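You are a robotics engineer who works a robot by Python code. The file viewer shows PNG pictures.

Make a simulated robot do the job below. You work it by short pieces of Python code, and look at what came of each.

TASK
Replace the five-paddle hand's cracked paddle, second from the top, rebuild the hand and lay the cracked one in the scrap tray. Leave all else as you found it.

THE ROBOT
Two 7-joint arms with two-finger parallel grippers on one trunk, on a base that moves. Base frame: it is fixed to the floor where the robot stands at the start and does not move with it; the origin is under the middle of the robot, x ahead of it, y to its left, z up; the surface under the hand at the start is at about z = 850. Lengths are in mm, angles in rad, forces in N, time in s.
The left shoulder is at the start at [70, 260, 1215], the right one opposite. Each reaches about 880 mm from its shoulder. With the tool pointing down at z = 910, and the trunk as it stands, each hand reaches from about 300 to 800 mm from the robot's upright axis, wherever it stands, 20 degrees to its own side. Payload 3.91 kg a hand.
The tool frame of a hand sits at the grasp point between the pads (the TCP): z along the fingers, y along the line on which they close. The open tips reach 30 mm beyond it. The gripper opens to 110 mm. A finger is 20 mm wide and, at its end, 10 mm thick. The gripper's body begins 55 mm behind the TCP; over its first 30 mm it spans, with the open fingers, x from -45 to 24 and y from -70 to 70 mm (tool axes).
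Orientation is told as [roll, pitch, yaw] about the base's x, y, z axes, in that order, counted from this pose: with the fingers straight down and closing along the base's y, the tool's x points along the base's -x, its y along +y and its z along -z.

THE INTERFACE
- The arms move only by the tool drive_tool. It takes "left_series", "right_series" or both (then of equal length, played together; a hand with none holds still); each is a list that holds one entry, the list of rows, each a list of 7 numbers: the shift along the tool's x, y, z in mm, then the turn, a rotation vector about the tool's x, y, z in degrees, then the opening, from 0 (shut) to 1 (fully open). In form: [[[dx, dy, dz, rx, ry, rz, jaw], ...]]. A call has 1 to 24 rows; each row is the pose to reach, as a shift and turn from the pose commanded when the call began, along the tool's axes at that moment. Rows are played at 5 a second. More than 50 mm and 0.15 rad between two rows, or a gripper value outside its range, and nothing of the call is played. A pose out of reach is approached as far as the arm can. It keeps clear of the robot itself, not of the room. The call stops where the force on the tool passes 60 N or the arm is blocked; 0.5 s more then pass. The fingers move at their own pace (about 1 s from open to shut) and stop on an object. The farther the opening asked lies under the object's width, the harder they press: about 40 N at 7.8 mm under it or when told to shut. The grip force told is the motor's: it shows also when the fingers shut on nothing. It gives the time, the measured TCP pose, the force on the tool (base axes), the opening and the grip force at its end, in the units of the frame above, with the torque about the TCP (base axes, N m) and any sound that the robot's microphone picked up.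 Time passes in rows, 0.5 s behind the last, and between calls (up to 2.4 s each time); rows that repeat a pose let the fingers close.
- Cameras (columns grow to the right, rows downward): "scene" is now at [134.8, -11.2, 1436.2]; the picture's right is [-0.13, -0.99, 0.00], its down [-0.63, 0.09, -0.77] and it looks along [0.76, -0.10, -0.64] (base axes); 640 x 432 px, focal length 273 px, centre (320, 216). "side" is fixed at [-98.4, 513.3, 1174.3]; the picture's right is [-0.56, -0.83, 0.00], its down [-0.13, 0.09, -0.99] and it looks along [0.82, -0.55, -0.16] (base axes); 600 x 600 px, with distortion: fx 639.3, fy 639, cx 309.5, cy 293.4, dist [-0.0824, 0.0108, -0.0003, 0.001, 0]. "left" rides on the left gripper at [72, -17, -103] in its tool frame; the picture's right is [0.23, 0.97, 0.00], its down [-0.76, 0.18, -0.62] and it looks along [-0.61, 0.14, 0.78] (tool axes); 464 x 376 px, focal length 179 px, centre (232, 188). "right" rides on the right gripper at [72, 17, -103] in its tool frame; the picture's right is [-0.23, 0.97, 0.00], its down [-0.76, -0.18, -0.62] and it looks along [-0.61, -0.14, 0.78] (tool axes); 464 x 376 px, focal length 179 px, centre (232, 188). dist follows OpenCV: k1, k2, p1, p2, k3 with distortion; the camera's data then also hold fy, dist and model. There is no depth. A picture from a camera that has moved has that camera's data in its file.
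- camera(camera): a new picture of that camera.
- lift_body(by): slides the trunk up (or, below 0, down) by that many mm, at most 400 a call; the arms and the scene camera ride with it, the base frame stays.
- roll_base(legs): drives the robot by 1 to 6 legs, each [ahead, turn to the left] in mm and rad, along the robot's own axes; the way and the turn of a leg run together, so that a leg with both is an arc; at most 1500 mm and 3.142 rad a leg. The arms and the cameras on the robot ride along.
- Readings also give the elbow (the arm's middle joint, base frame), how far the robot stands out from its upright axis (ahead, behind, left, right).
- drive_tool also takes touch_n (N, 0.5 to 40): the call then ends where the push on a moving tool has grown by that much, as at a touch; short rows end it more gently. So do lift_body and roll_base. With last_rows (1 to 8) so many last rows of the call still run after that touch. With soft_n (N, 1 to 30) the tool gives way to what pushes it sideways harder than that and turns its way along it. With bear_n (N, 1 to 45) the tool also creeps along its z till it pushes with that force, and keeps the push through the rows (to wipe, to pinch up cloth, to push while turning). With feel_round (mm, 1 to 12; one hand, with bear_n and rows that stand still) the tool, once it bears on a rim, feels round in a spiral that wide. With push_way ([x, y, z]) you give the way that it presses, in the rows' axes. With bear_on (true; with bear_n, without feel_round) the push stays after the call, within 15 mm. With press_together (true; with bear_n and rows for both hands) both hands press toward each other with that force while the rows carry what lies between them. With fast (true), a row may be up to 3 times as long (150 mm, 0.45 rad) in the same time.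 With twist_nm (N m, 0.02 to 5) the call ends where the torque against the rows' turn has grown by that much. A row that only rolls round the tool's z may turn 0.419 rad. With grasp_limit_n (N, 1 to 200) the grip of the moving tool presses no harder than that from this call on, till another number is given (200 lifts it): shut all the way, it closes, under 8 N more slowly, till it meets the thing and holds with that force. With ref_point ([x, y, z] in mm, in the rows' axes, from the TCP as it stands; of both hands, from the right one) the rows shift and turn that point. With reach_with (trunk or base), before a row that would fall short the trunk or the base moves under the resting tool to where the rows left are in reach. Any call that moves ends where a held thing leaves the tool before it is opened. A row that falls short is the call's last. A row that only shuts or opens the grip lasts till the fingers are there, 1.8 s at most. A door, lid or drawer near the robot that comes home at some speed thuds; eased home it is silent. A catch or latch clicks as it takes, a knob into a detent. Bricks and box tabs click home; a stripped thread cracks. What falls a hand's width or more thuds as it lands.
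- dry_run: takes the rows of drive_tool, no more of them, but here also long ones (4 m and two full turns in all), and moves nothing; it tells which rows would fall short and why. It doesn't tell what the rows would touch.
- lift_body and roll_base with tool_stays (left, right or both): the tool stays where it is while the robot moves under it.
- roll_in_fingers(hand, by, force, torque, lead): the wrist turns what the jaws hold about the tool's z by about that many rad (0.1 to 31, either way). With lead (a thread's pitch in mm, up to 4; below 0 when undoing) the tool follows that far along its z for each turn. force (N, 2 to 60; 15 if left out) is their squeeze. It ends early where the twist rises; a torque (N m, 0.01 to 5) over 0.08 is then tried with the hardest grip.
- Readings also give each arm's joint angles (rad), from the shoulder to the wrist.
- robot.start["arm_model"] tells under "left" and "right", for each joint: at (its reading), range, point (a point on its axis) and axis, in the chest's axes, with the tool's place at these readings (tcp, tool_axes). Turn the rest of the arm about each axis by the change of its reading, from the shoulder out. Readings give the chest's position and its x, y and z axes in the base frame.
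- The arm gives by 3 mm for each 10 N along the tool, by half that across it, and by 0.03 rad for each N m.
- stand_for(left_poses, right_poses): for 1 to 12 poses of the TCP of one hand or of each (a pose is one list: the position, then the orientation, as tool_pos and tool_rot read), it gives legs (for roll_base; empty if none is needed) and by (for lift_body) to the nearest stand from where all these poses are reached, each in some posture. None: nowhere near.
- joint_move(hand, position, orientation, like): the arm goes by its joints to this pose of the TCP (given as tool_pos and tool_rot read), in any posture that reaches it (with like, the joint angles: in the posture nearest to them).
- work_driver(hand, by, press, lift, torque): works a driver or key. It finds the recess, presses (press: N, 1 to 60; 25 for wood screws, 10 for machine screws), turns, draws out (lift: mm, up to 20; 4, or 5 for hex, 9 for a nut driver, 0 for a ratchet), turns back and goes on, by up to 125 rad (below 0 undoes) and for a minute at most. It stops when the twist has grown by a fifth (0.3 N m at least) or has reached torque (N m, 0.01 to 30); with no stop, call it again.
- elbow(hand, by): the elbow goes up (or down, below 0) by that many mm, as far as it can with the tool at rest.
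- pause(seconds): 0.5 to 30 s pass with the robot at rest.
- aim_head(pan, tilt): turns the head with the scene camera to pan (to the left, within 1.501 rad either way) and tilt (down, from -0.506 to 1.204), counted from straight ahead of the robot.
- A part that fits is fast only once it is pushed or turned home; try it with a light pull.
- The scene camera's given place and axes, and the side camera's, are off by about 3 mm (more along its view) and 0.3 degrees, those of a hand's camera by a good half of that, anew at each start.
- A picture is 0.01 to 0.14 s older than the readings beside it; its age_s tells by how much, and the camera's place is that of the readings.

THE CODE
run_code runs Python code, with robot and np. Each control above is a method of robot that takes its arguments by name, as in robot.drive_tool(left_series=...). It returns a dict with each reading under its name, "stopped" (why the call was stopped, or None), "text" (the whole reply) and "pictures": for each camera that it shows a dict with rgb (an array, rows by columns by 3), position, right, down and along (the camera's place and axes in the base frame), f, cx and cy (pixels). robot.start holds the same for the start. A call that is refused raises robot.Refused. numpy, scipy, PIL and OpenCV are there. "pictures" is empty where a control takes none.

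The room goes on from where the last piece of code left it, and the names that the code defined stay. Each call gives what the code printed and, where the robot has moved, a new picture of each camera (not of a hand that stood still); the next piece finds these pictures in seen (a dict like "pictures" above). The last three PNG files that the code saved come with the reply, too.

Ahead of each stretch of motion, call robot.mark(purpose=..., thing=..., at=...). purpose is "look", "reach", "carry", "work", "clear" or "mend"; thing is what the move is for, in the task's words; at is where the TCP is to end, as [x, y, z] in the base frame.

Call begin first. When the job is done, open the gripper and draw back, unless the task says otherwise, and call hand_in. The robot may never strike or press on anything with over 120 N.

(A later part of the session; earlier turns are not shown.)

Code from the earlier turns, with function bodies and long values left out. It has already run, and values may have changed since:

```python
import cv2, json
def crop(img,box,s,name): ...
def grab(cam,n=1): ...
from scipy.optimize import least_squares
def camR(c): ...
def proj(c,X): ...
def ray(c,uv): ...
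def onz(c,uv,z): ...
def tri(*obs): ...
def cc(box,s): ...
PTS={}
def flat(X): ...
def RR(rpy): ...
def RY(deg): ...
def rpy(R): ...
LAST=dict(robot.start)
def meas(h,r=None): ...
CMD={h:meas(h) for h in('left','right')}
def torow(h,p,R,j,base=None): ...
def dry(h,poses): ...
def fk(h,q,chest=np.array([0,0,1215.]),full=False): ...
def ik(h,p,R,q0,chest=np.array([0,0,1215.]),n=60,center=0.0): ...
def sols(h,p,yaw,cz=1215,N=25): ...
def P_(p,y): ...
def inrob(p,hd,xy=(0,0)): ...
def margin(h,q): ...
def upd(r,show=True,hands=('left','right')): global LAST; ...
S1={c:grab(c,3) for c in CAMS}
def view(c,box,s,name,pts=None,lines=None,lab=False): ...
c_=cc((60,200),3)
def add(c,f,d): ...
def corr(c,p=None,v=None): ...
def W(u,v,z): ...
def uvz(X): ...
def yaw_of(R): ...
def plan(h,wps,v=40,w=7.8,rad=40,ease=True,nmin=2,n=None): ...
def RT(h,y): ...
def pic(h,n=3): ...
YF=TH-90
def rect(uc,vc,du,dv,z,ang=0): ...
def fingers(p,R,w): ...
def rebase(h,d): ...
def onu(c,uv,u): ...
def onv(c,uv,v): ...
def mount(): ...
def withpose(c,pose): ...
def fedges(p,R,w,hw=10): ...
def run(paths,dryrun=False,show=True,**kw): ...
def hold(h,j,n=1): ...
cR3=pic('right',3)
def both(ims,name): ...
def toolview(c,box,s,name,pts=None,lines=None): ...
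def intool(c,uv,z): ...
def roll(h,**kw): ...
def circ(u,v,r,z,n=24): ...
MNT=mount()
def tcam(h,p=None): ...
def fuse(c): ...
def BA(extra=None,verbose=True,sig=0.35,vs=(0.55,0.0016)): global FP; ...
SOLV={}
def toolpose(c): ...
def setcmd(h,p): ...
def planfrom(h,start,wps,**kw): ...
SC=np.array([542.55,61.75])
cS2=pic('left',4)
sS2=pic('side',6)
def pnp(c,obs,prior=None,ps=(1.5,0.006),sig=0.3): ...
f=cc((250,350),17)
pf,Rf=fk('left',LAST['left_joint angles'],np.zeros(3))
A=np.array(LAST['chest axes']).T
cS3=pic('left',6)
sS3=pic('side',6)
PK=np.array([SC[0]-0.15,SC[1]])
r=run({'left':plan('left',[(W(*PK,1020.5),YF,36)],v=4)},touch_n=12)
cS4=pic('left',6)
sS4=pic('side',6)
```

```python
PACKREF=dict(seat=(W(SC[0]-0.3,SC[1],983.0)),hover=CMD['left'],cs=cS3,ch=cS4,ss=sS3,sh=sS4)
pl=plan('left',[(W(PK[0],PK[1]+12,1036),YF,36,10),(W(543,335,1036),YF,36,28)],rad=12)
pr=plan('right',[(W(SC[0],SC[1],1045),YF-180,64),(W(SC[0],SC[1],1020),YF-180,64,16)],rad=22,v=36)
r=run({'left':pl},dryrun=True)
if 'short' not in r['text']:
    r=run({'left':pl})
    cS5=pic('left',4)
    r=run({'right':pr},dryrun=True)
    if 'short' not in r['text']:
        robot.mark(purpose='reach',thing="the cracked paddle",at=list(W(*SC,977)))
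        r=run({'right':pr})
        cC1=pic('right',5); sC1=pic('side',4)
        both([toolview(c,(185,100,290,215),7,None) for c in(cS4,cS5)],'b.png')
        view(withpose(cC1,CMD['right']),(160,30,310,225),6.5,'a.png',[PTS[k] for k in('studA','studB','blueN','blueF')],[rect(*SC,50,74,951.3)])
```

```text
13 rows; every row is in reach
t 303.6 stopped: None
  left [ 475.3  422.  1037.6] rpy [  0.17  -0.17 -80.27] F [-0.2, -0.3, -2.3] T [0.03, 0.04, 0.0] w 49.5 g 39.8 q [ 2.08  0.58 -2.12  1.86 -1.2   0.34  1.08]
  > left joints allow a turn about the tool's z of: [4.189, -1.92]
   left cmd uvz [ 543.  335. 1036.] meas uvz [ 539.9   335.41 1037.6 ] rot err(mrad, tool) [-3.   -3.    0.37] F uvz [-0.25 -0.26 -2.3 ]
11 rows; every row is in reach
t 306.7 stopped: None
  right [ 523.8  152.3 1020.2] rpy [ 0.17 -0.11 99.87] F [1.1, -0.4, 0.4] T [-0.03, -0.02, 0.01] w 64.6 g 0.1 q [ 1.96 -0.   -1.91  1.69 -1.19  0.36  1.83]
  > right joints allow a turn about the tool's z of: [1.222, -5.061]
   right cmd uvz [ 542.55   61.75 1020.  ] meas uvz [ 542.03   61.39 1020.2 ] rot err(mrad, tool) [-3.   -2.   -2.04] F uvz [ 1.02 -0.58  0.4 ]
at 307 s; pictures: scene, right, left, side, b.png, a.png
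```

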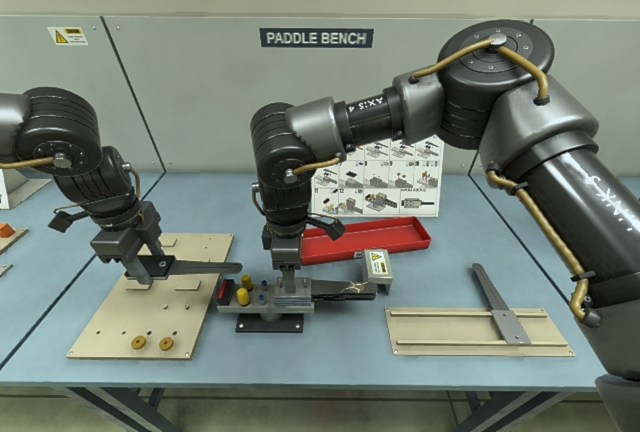

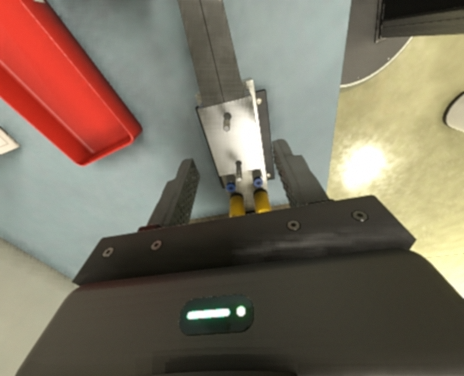

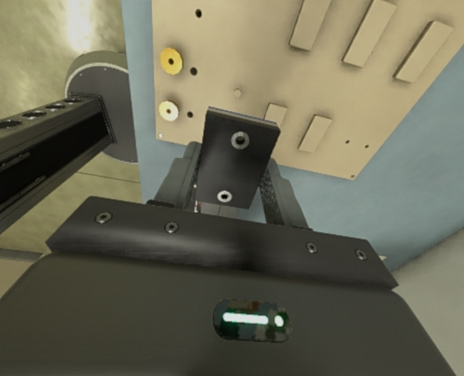

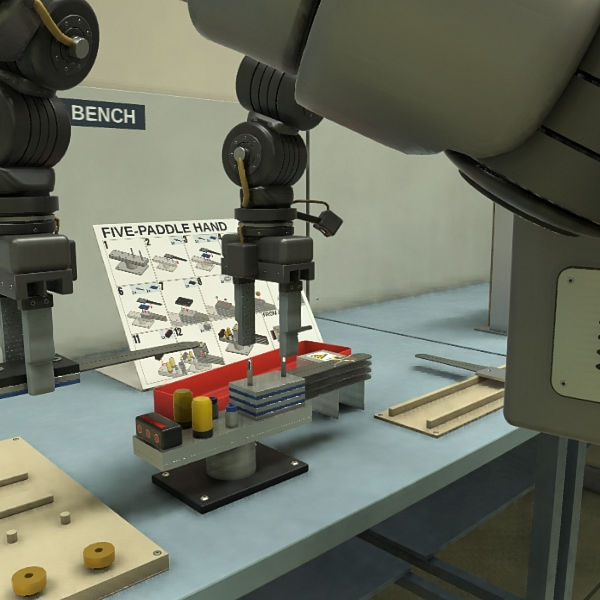

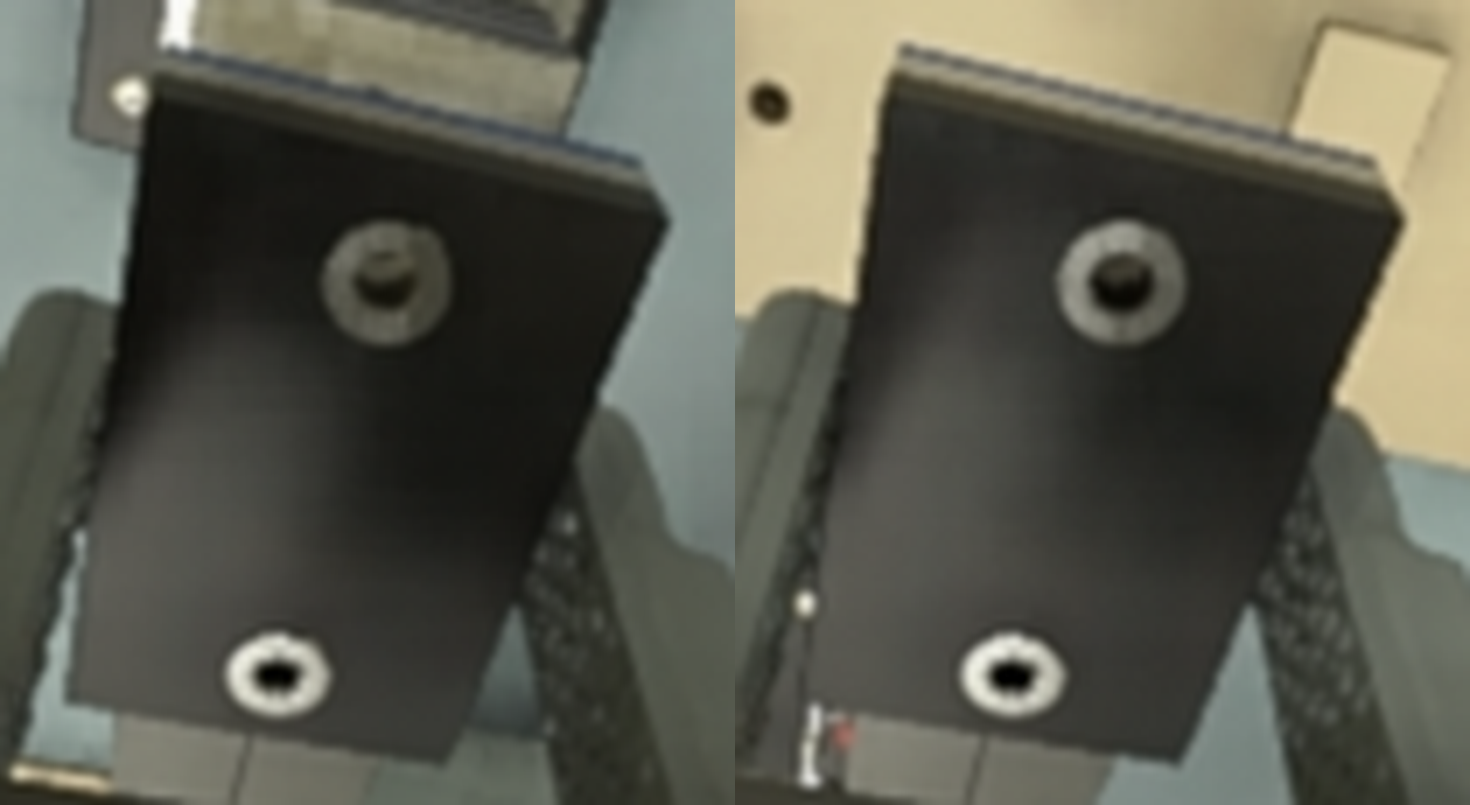

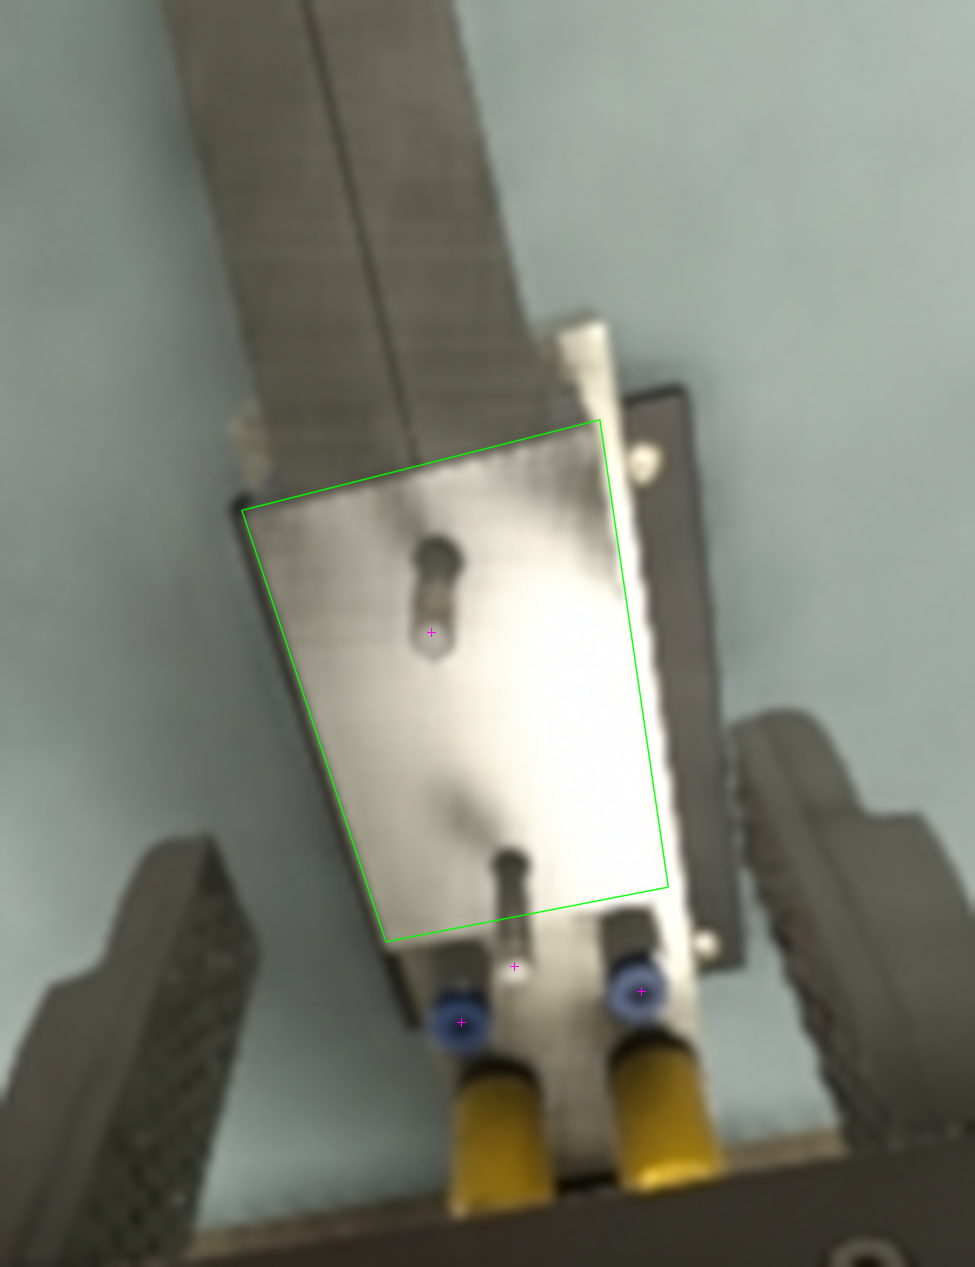

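```python
f=cc((160,30),6.5)
add(cC1,f,dict(studB=(433,638),studA=(514,968),blueF=(461,1022),blueN=(638,992),scrNR=(645,463),scrNL=(706,943)))
r=run({'right':plan('right',[(W(SC[0],SC[1],977.6),YF-180,56)],v=14)})
cC2=pic('right',4); sC2=pic('side',6)
view(sC2,(250,350,314,420),17,'a.png')
f=cc((250,350),17)
toolview(cC2,(160,70,320,225),8,'b.png',[[25.4,0,-5],[-25.4,0,-5]],[[[37,25,26.3],[37,-25,26.3],[-37,-25,26.3],[-37,25,26.3],[37,25,26.3]]])
```

```text
t 308.1 stopped: None
  right [523.7 152.5 977.8] rpy [ 0.29 -0.06 99.87] F [0.6, -0.2, -0.4] T [-0.02, -0.01, 0.02] w 55.5 g 0.0 q [ 1.89 -0.02 -1.96  1.68 -1.14  0.28  1.83]
  > right joints allow a turn about the tool's z of: [1.222, -5.061]
   right cmd uvz [542.55  61.75 977.6 ] meas uvz [541.96  61.61 977.8 ] rot err(mrad, tool) [-5.   -0.99 -2.04] F uvz [ 0.56 -0.3  -0.4 ]
at 308 s; pictures: scene, right, side, a.png, b.png
```

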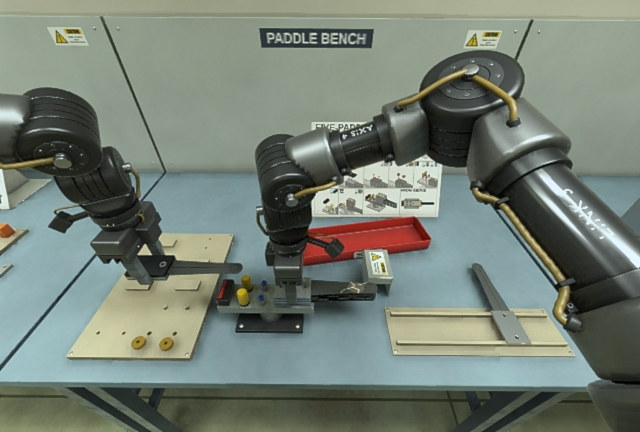

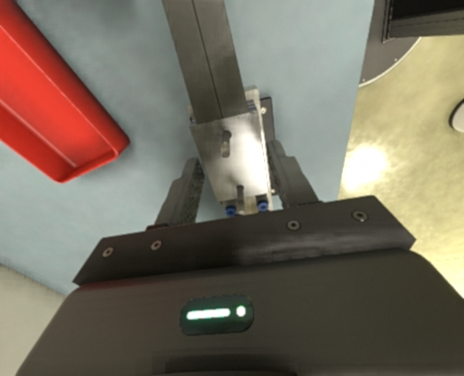

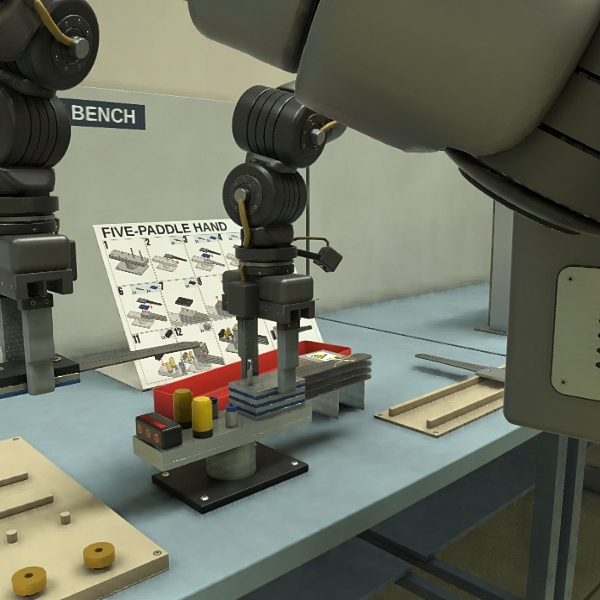

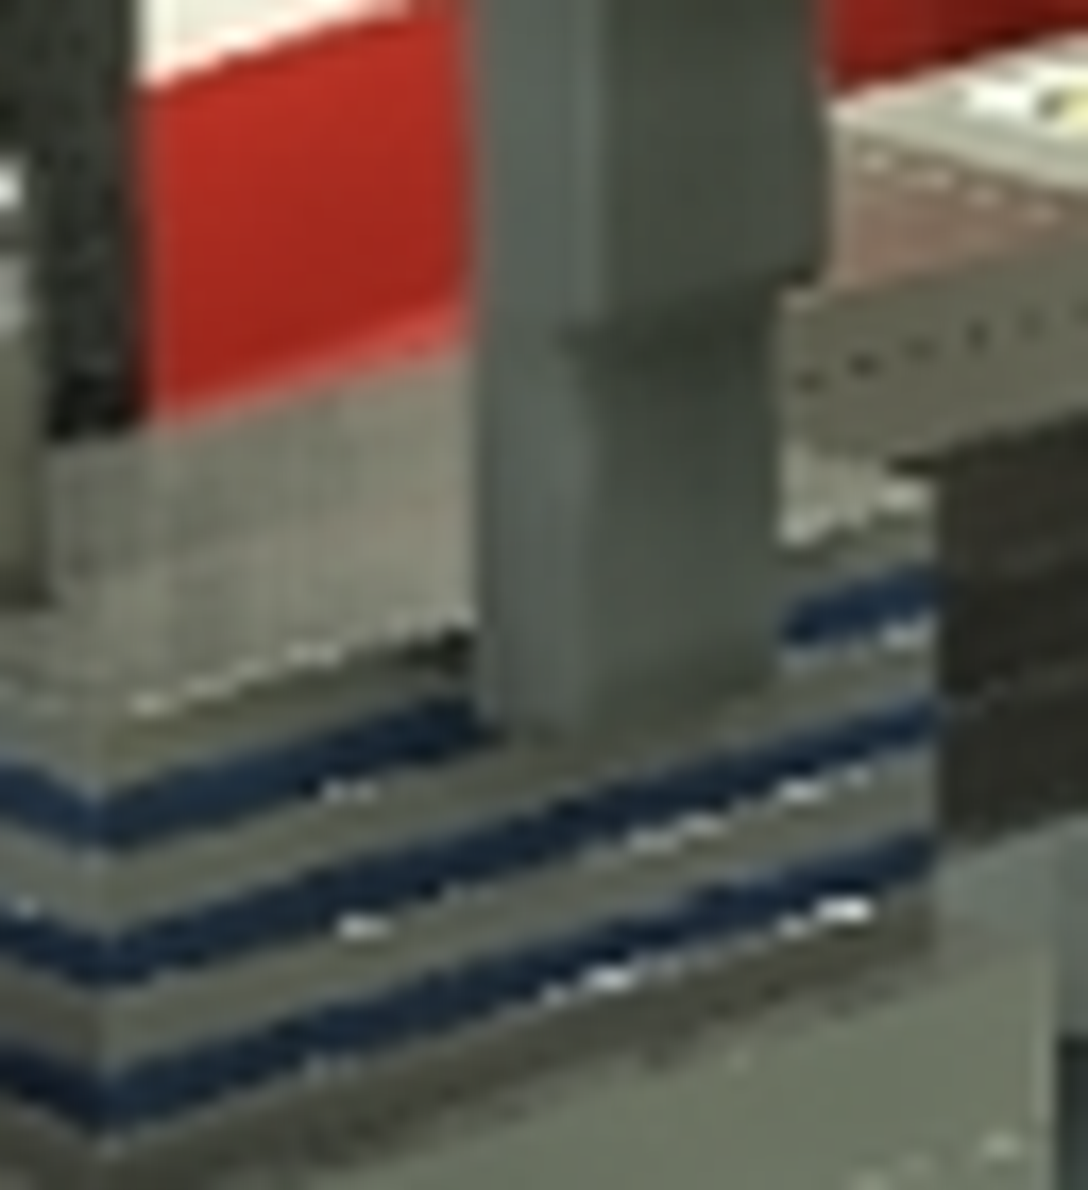

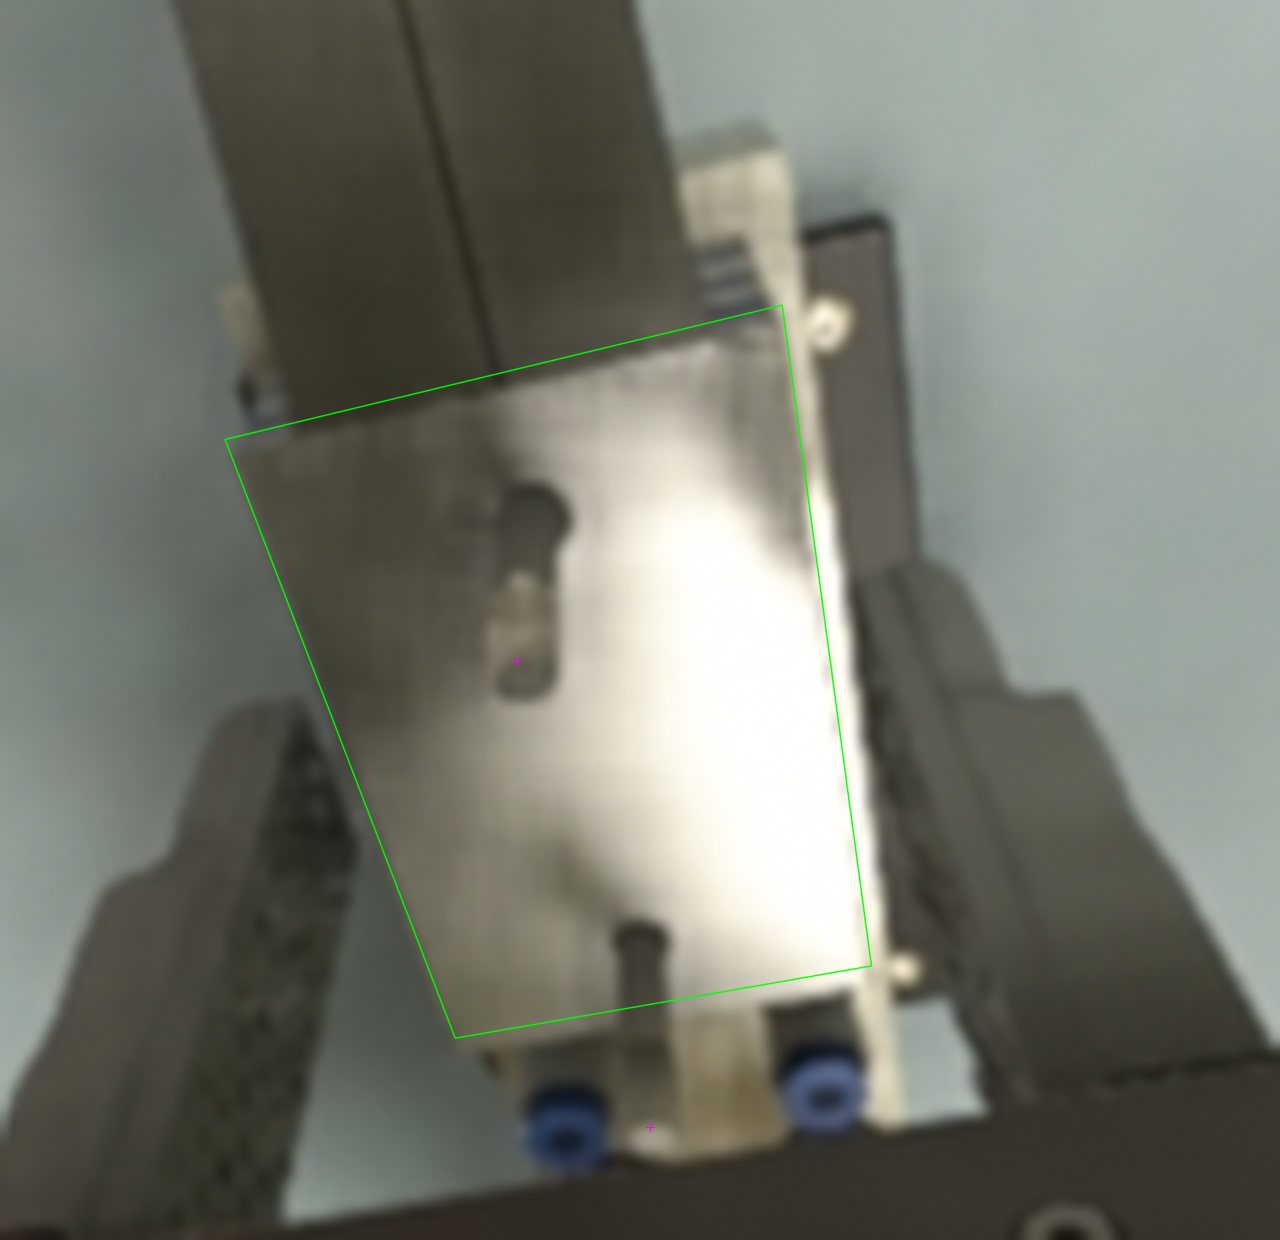

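```python
f=cc((160,70),8)
p,R=pnp(cC2,[(PTS['blueF'],f(568,1139)),(PTS['blueN'],f(824,1097)),(PTS['scrNR'],f(827,324)),(PTS['scrNL'],f(903,968)),(PTS['studA'],f(653,1138)),(PTS['studB'],f(524,676))])
PR=np.array([SC[0]+0.1,SC[1]+0.2])
r=run({'right':[np.r_[W(*PR,978.1),YF-180,36]]*3},grasp_limit_n=45)
print(r.get('right_mean force'))
cC3=pic('right',6); sC3=pic('side',6)
if np.linalg.norm(r['right_mean force'])<5 and 47<r['right_grip_width']<52:
    robot.mark(purpose='carry',thing="the cracked paddle",at=list(W(750,-20,885)))
    r=run({'right':plan('right',[(W(*PR,1020.5),YF-180,36)],v=4.5)},touch_n=12)
    cC4=pic('right',6); sC4=pic('side',6)
    view(sC4,(220,305,380,420),9,'a.png')
    both([toolview(c,(175,95,290,225),6.5,None) for c in(cC3,cC4)],'b.png')
```

```text
pnp [542.83  60.81 976.93] rpy [ 0.31 -0.11 99.82] res [-0.  -0.2  0.4 -0.1 -0.  -0.1 -0.2  0.3 -0.2 -0.   0.   0.1]
t 309.3 stopped: None
  right [523.6 153.8 978.6] rpy [ 0.29 -0.11 99.87] F [1.3, -0.2, 0.3] T [0.05, 0.02, 0.0] w 49.6 g 40.2 q [ 1.89 -0.02 -1.96  1.68 -1.14  0.28  1.83]
  > right joints allow a turn about the tool's z of: [1.222, -5.061]
   right cmd uvz [542.65  61.95 978.1 ] meas uvz [542.08  62.91 978.6 ] rot err(mrad, tool) [-5.   -1.99 -2.04] F uvz [ 1.25 -0.42  0.3 ]
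[-0.53, -0.01, 0.31]
t 311.9 stopped: None
  right [ 524.5  152.1 1020.4] rpy [ 0.46 -0.23 99.87] F [-0.1, 0.4, -1.4] T [0.04, 0.0, -0.02] w 49.6 g 40.1 q [ 1.97  0.   -1.91  1.69 -1.19  0.36  1.83]
  > right joints allow a turn about the tool's z of: [1.222, -5.061]
   right cmd uvz [ 542.65   61.95 1020.5 ] meas uvz [ 542.68   61.08 1020.4 ] rot err(mrad, tool) [-8.   -3.99 -2.05] F uvz [-0.03  0.41 -1.4 ]
at 312 s; pictures: scene, right, side, a.png, b.png
```

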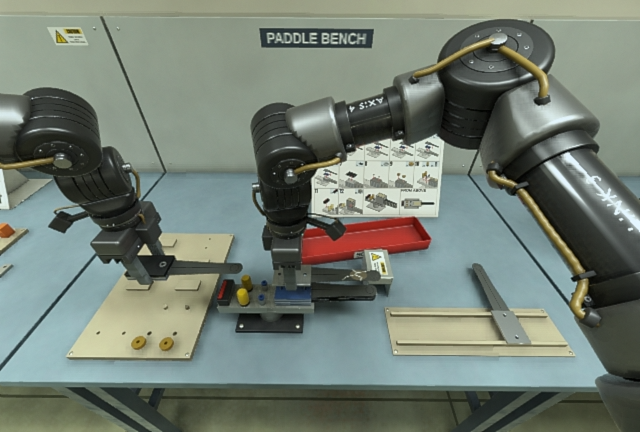

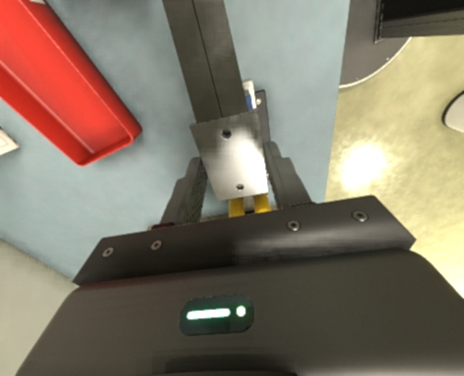

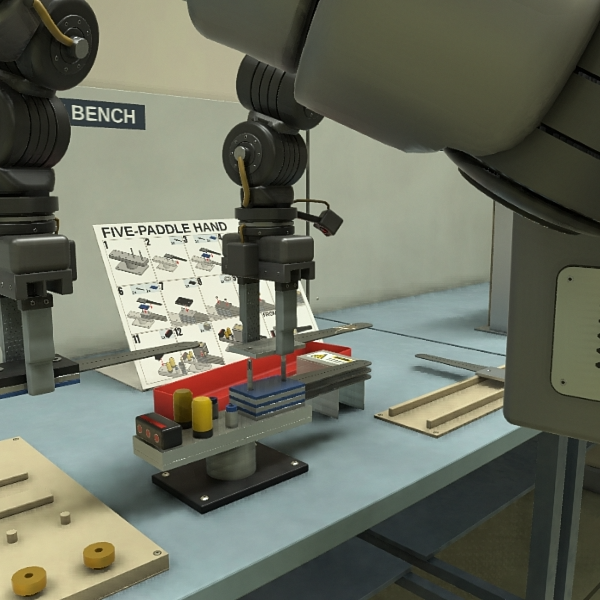

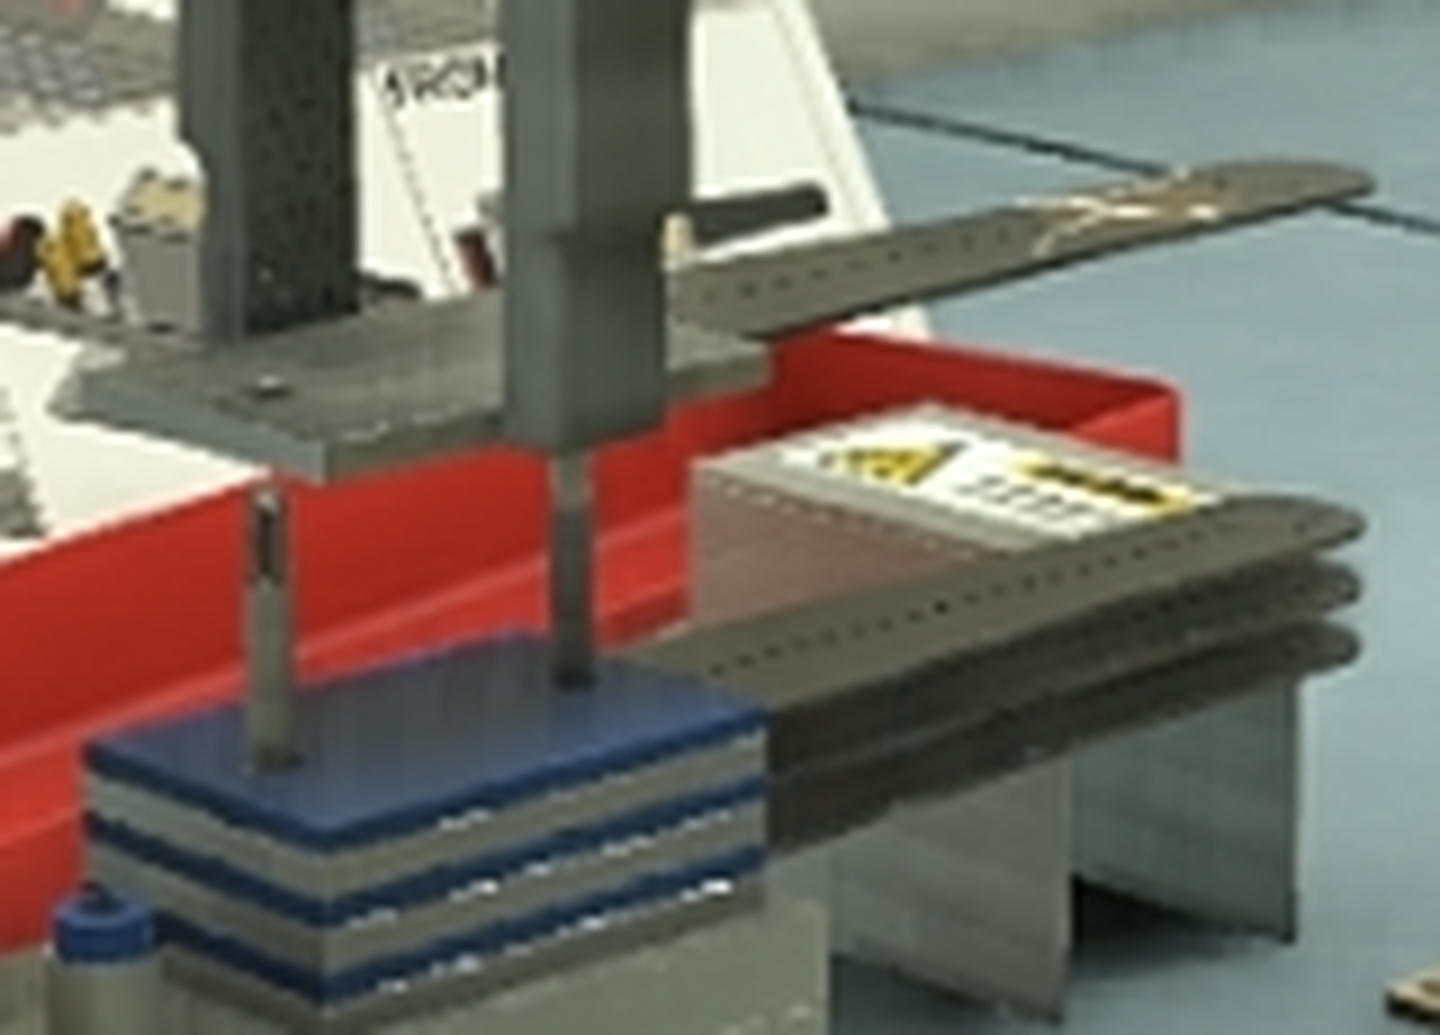

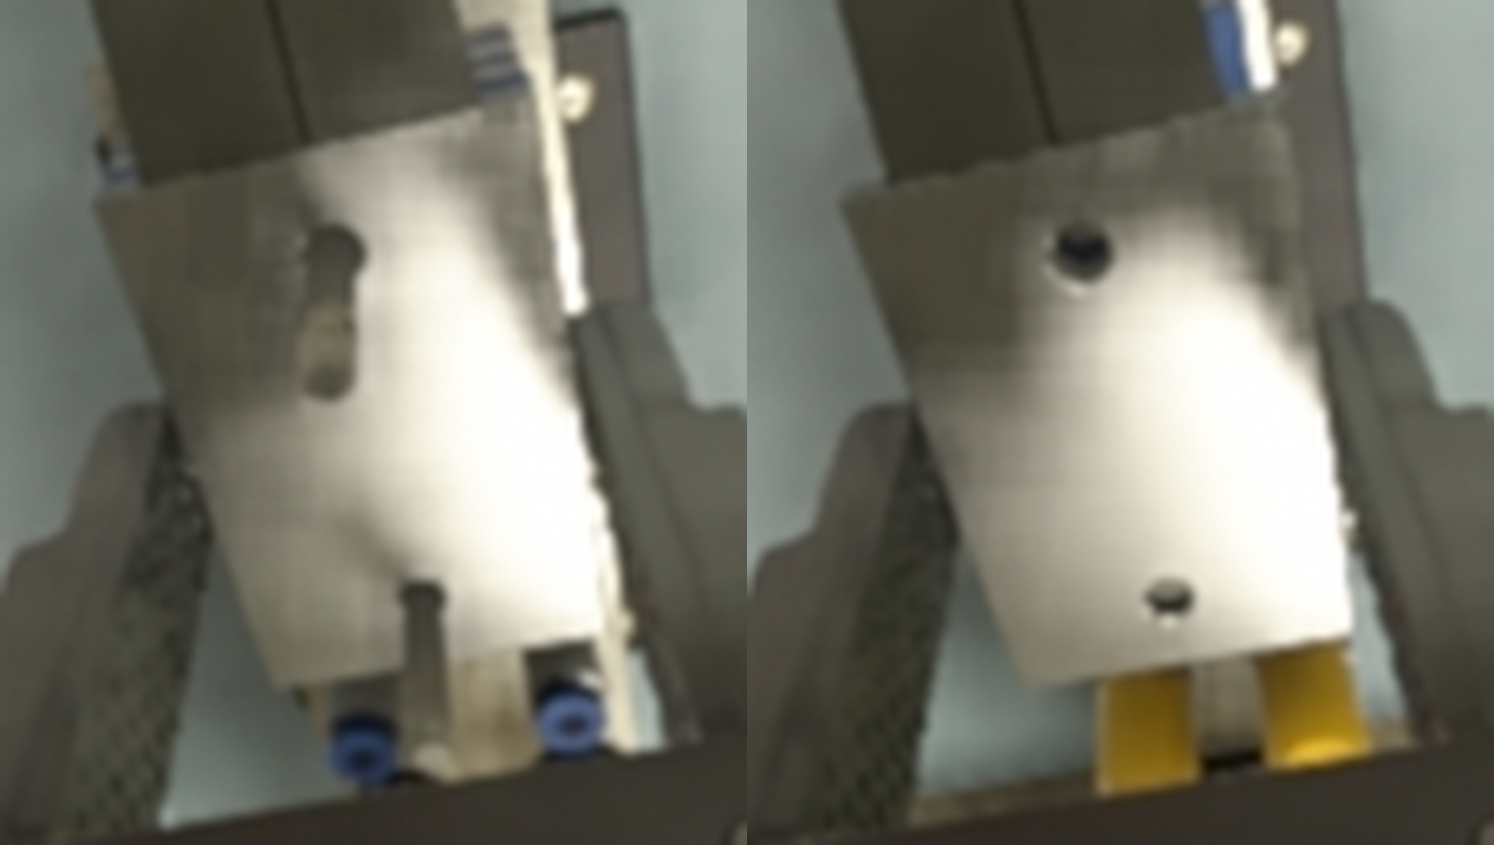

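```python
PADREF=dict(seat=W(*PR,978.1),hover=CMD['right'],cs=cC3,ch=cC4,ss=sC3,sh=sC4)
scn=pic('scene',3)
s1c=SOLV[id(S1['scene'])]
for k,uv in dict(FL=(710,90),FR=(1068,48),NR=(1114,114)).items(): print(k,uvz(onz(s1c,c_(*uv),888)))
s1r=SOLV[id(S1['right'])]
for k,uv in dict(FL=(833,611),NL=(803,492),NR=(390,616)).items(): print(k,uvz(onz(s1r,cc((0,10),3.3)(*uv),888)))
TC=np.array([766,-112.]); TA=11.0
L=[rect(*TC,105,365,888,TA)]
both([view(fuse(cR3),(0,0,260,220),3.5,None,None,L),view(fuse(cC1),(0,0,200,220),3.5,None,None,L)],'a.png')
view(scn,(270,190,460,300),7,'b.png',None,L)
```

```text
FL [783.39  75.95 888.  ]
FR [ 852.72 -291.63  888.  ]
NR [ 755.36 -309.67  888.  ]
FL [782.46  75.36 888.  ]
NL [663.92  55.23 888.  ]
NR [ 754.67 -308.61  888.  ]
at 312 s; pictures: a.png, b.png
```

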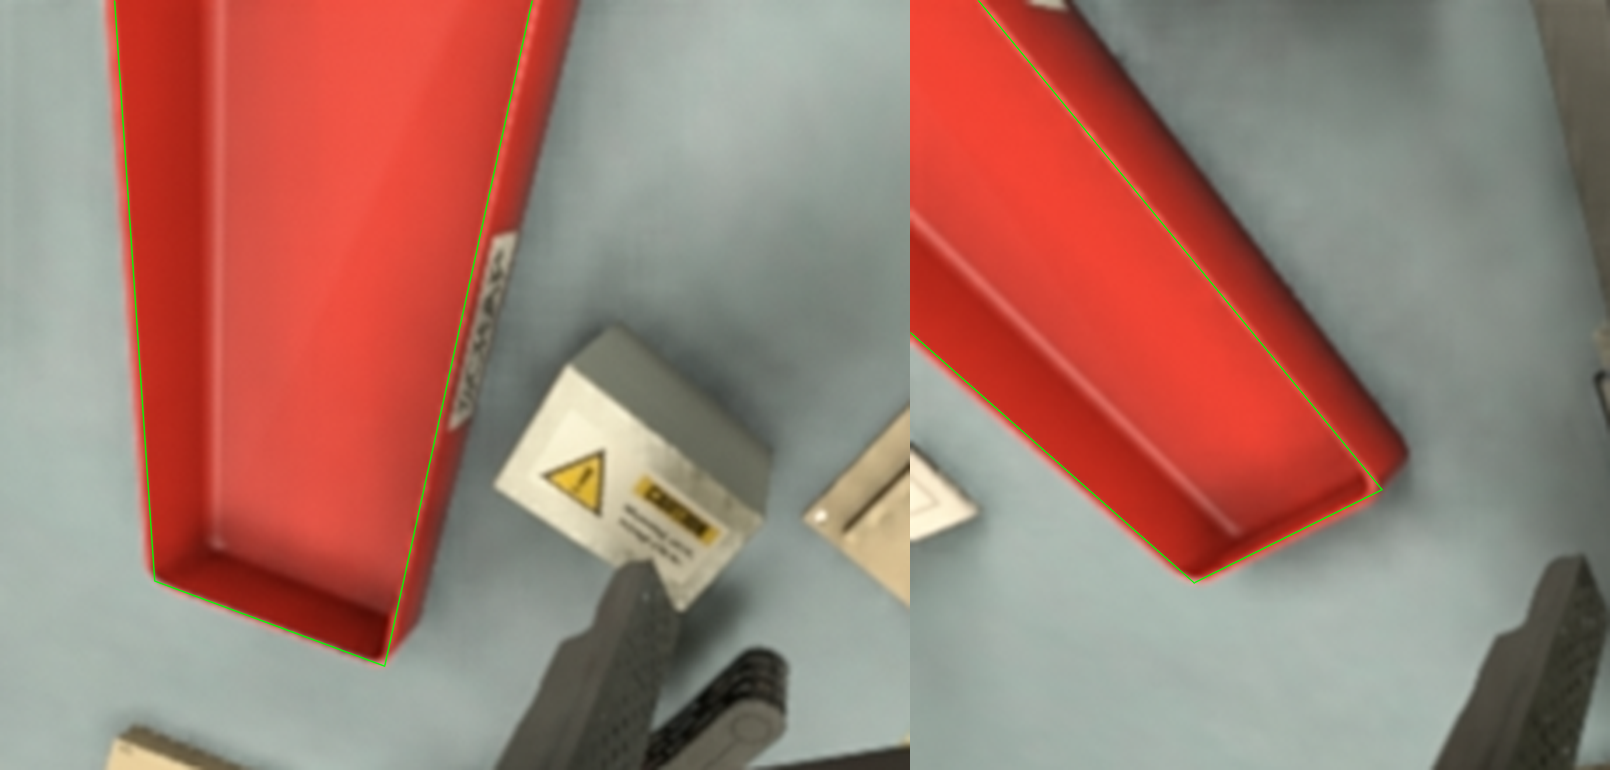

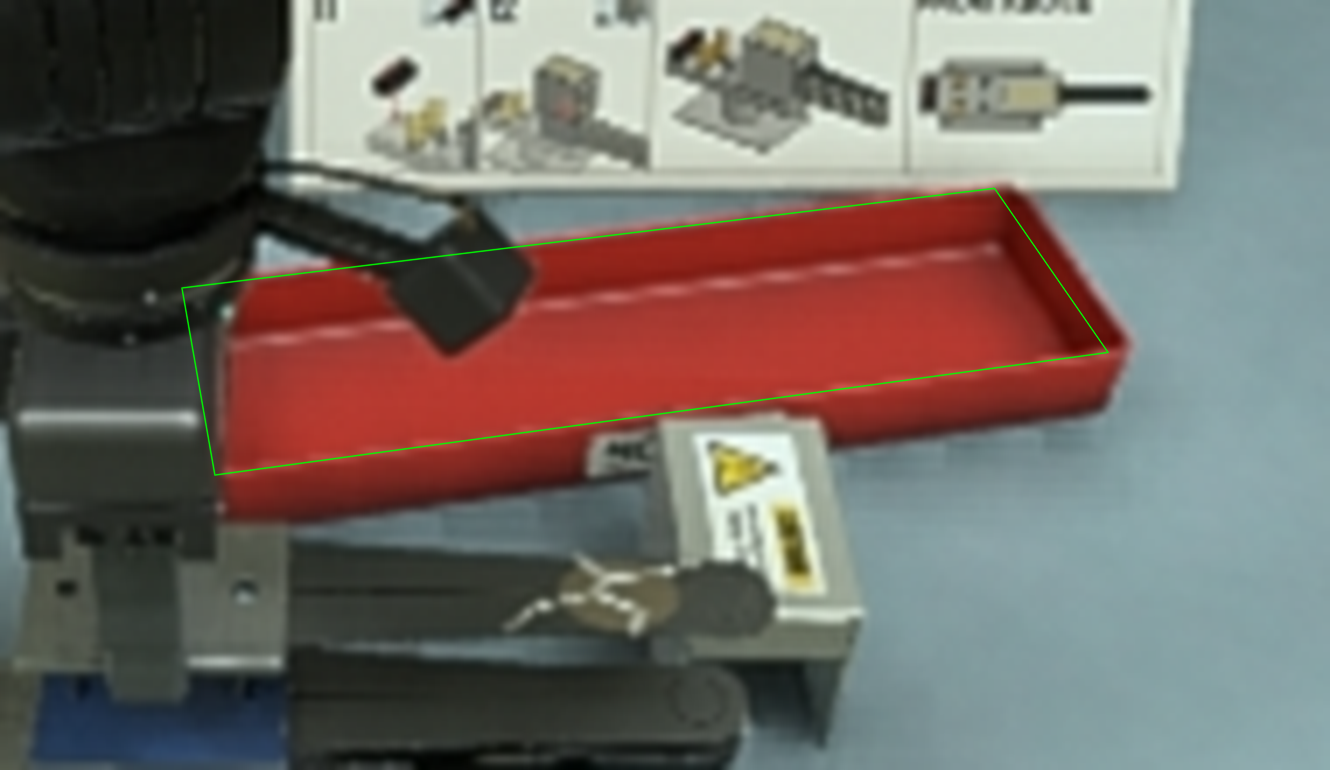

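```python
TP=np.array([754.5,-48.]); YT=YF-180+11
pr=plan('right',[(W(PR[0]+12,PR[1]-6,1034),YF-180,36,14),(W(*TP,1010),YT,36,36),(W(*TP,896),YT,36,28)],rad=[10,55])
r=run({'right':pr},dryrun=True)
if 'short' not in r['text']:
    r=run({'right':pr})
    cT=pic('right',3)
    if not r['stopped']:
        r=run({'right':plan('right',[(W(*TP,878),YT,36)],v=3,ease=False)},touch_n=3)
```

```text
13 rows; every row is in reach
t 314.9 stopped: None
  right [750.   80.7 894.9] rpy [  0.06  -0.11 110.64] F [-0.1, -0.4, -2.4] T [0.06, 0.04, -0.01] w 49.2 g 40.2 q [ 1.62 -0.04 -2.24  0.69 -1.14  0.54  0.78]
  > right joints allow a turn about the tool's z of: [2.618, -4.014]
   right cmd uvz [754.5 -48.  896. ] meas uvz [752.83 -47.48 894.9 ] rot err(mrad, tool) [-1.   -2.    1.95] F uvz [-0.17 -0.38 -2.4 ]
t 316.6 stopped: stopped in row 6 (right hand): the force on the tool changed by as much as was asked; the commanded pose now lies on the row's line, as far along as the tool got
  right [749.8  81.6 885. ] rpy [  0.17   0.34 110.64] F [-0.6, 0.7, -1.5] T [0.0, 0.0, 0.0] w 49.2 g 39.6 q [ 1.62 -0.05 -2.3   0.69 -1.1   0.57  0.82]
  > right joints allow a turn about the tool's z of: [2.618, -4.014]
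  > stopped in row 6 (right hand): the force on the tool changed by as much as was asked; the commanded pose now lies on the row's line, as far along as the tool got
   right cmd uvz [754.5  -48.   885.02] meas uvz [752.79 -46.56 885.  ] rot err(mrad, tool) [-3.01  6.    1.96] F uvz [-0.47  0.79 -1.5 ]
at 317 s; pictures: scene, right, side
```

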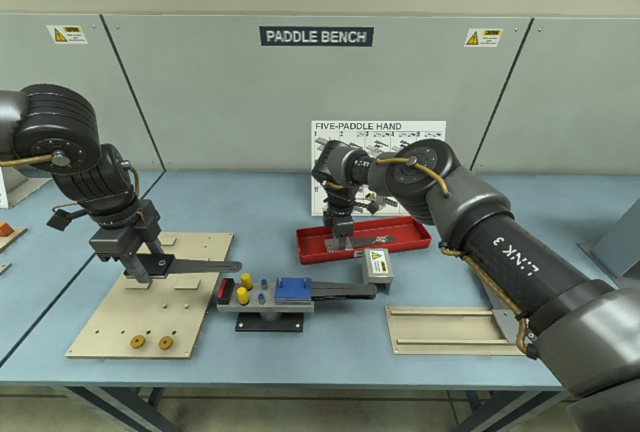

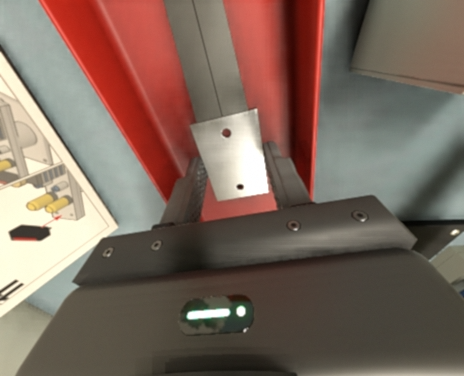

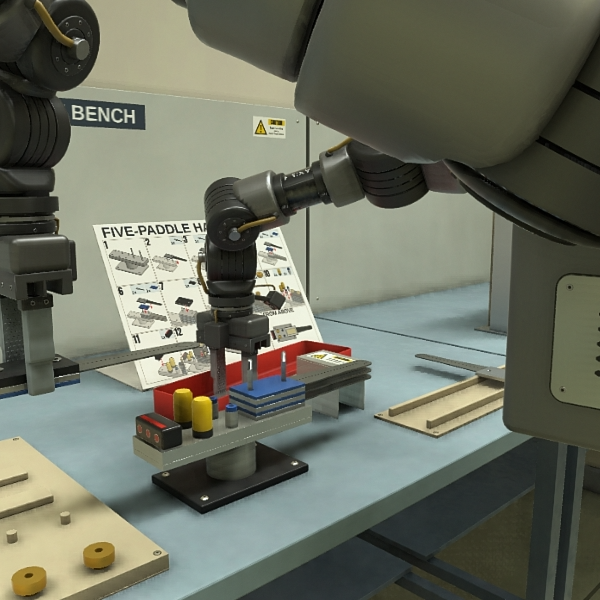

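```python
SP=np.array([504.2,-413.5]); YS=-169.75
pre=[np.r_[W(*TP,884.7),YT,59]]*2
pr=pre+planfrom('right',pre[-1],[(W(*TP,1012),YT,59,30),(W(*SP,1000),YS,66),(W(*SP,935),YS,66,24)],rad=[50,50])
r=run({'right':pr},dryrun=True)
if 'short' not in r['text']:
    robot.mark(purpose='reach',thing="the spare paddle",at=list(W(*SP,898)))
    r=run({'right':pr})
    cN1=pic('right',5)
    view(withpose(cN1,CMD['right']),(150,0,320,225),5.5,'a.png',[PTS[k] for k in('spN','spF')],[rect(*SP,74,50,870.6,0.5)])
    view(pic('scene',3),(270,190,590,370),4.5,'b.png')
```

```text
21 rows; every row is in reach
t 321.5 stopped: None
  right [ 565.1 -322.3  935.2] rpy [   0.     -0.29 -169.77] F [-0.2, -0.7, -0.1] T [0.01, 0.01, 0.03] w 65.3 g 0.0 q [ 2.16  1.24 -2.38  2.14 -1.26  0.03 -0.6 ]
  > right joints allow a turn about the tool's z of: [3.491, -2.269]
   right cmd uvz [ 504.2 -413.5  935. ] meas uvz [ 502.36 -413.34  935.2 ] rot err(mrad, tool) [ 0.  -5.   0.3] F uvz [-0.32 -0.66 -0.1 ]
at 321 s; pictures: scene, right, side, a.png, b.png
```

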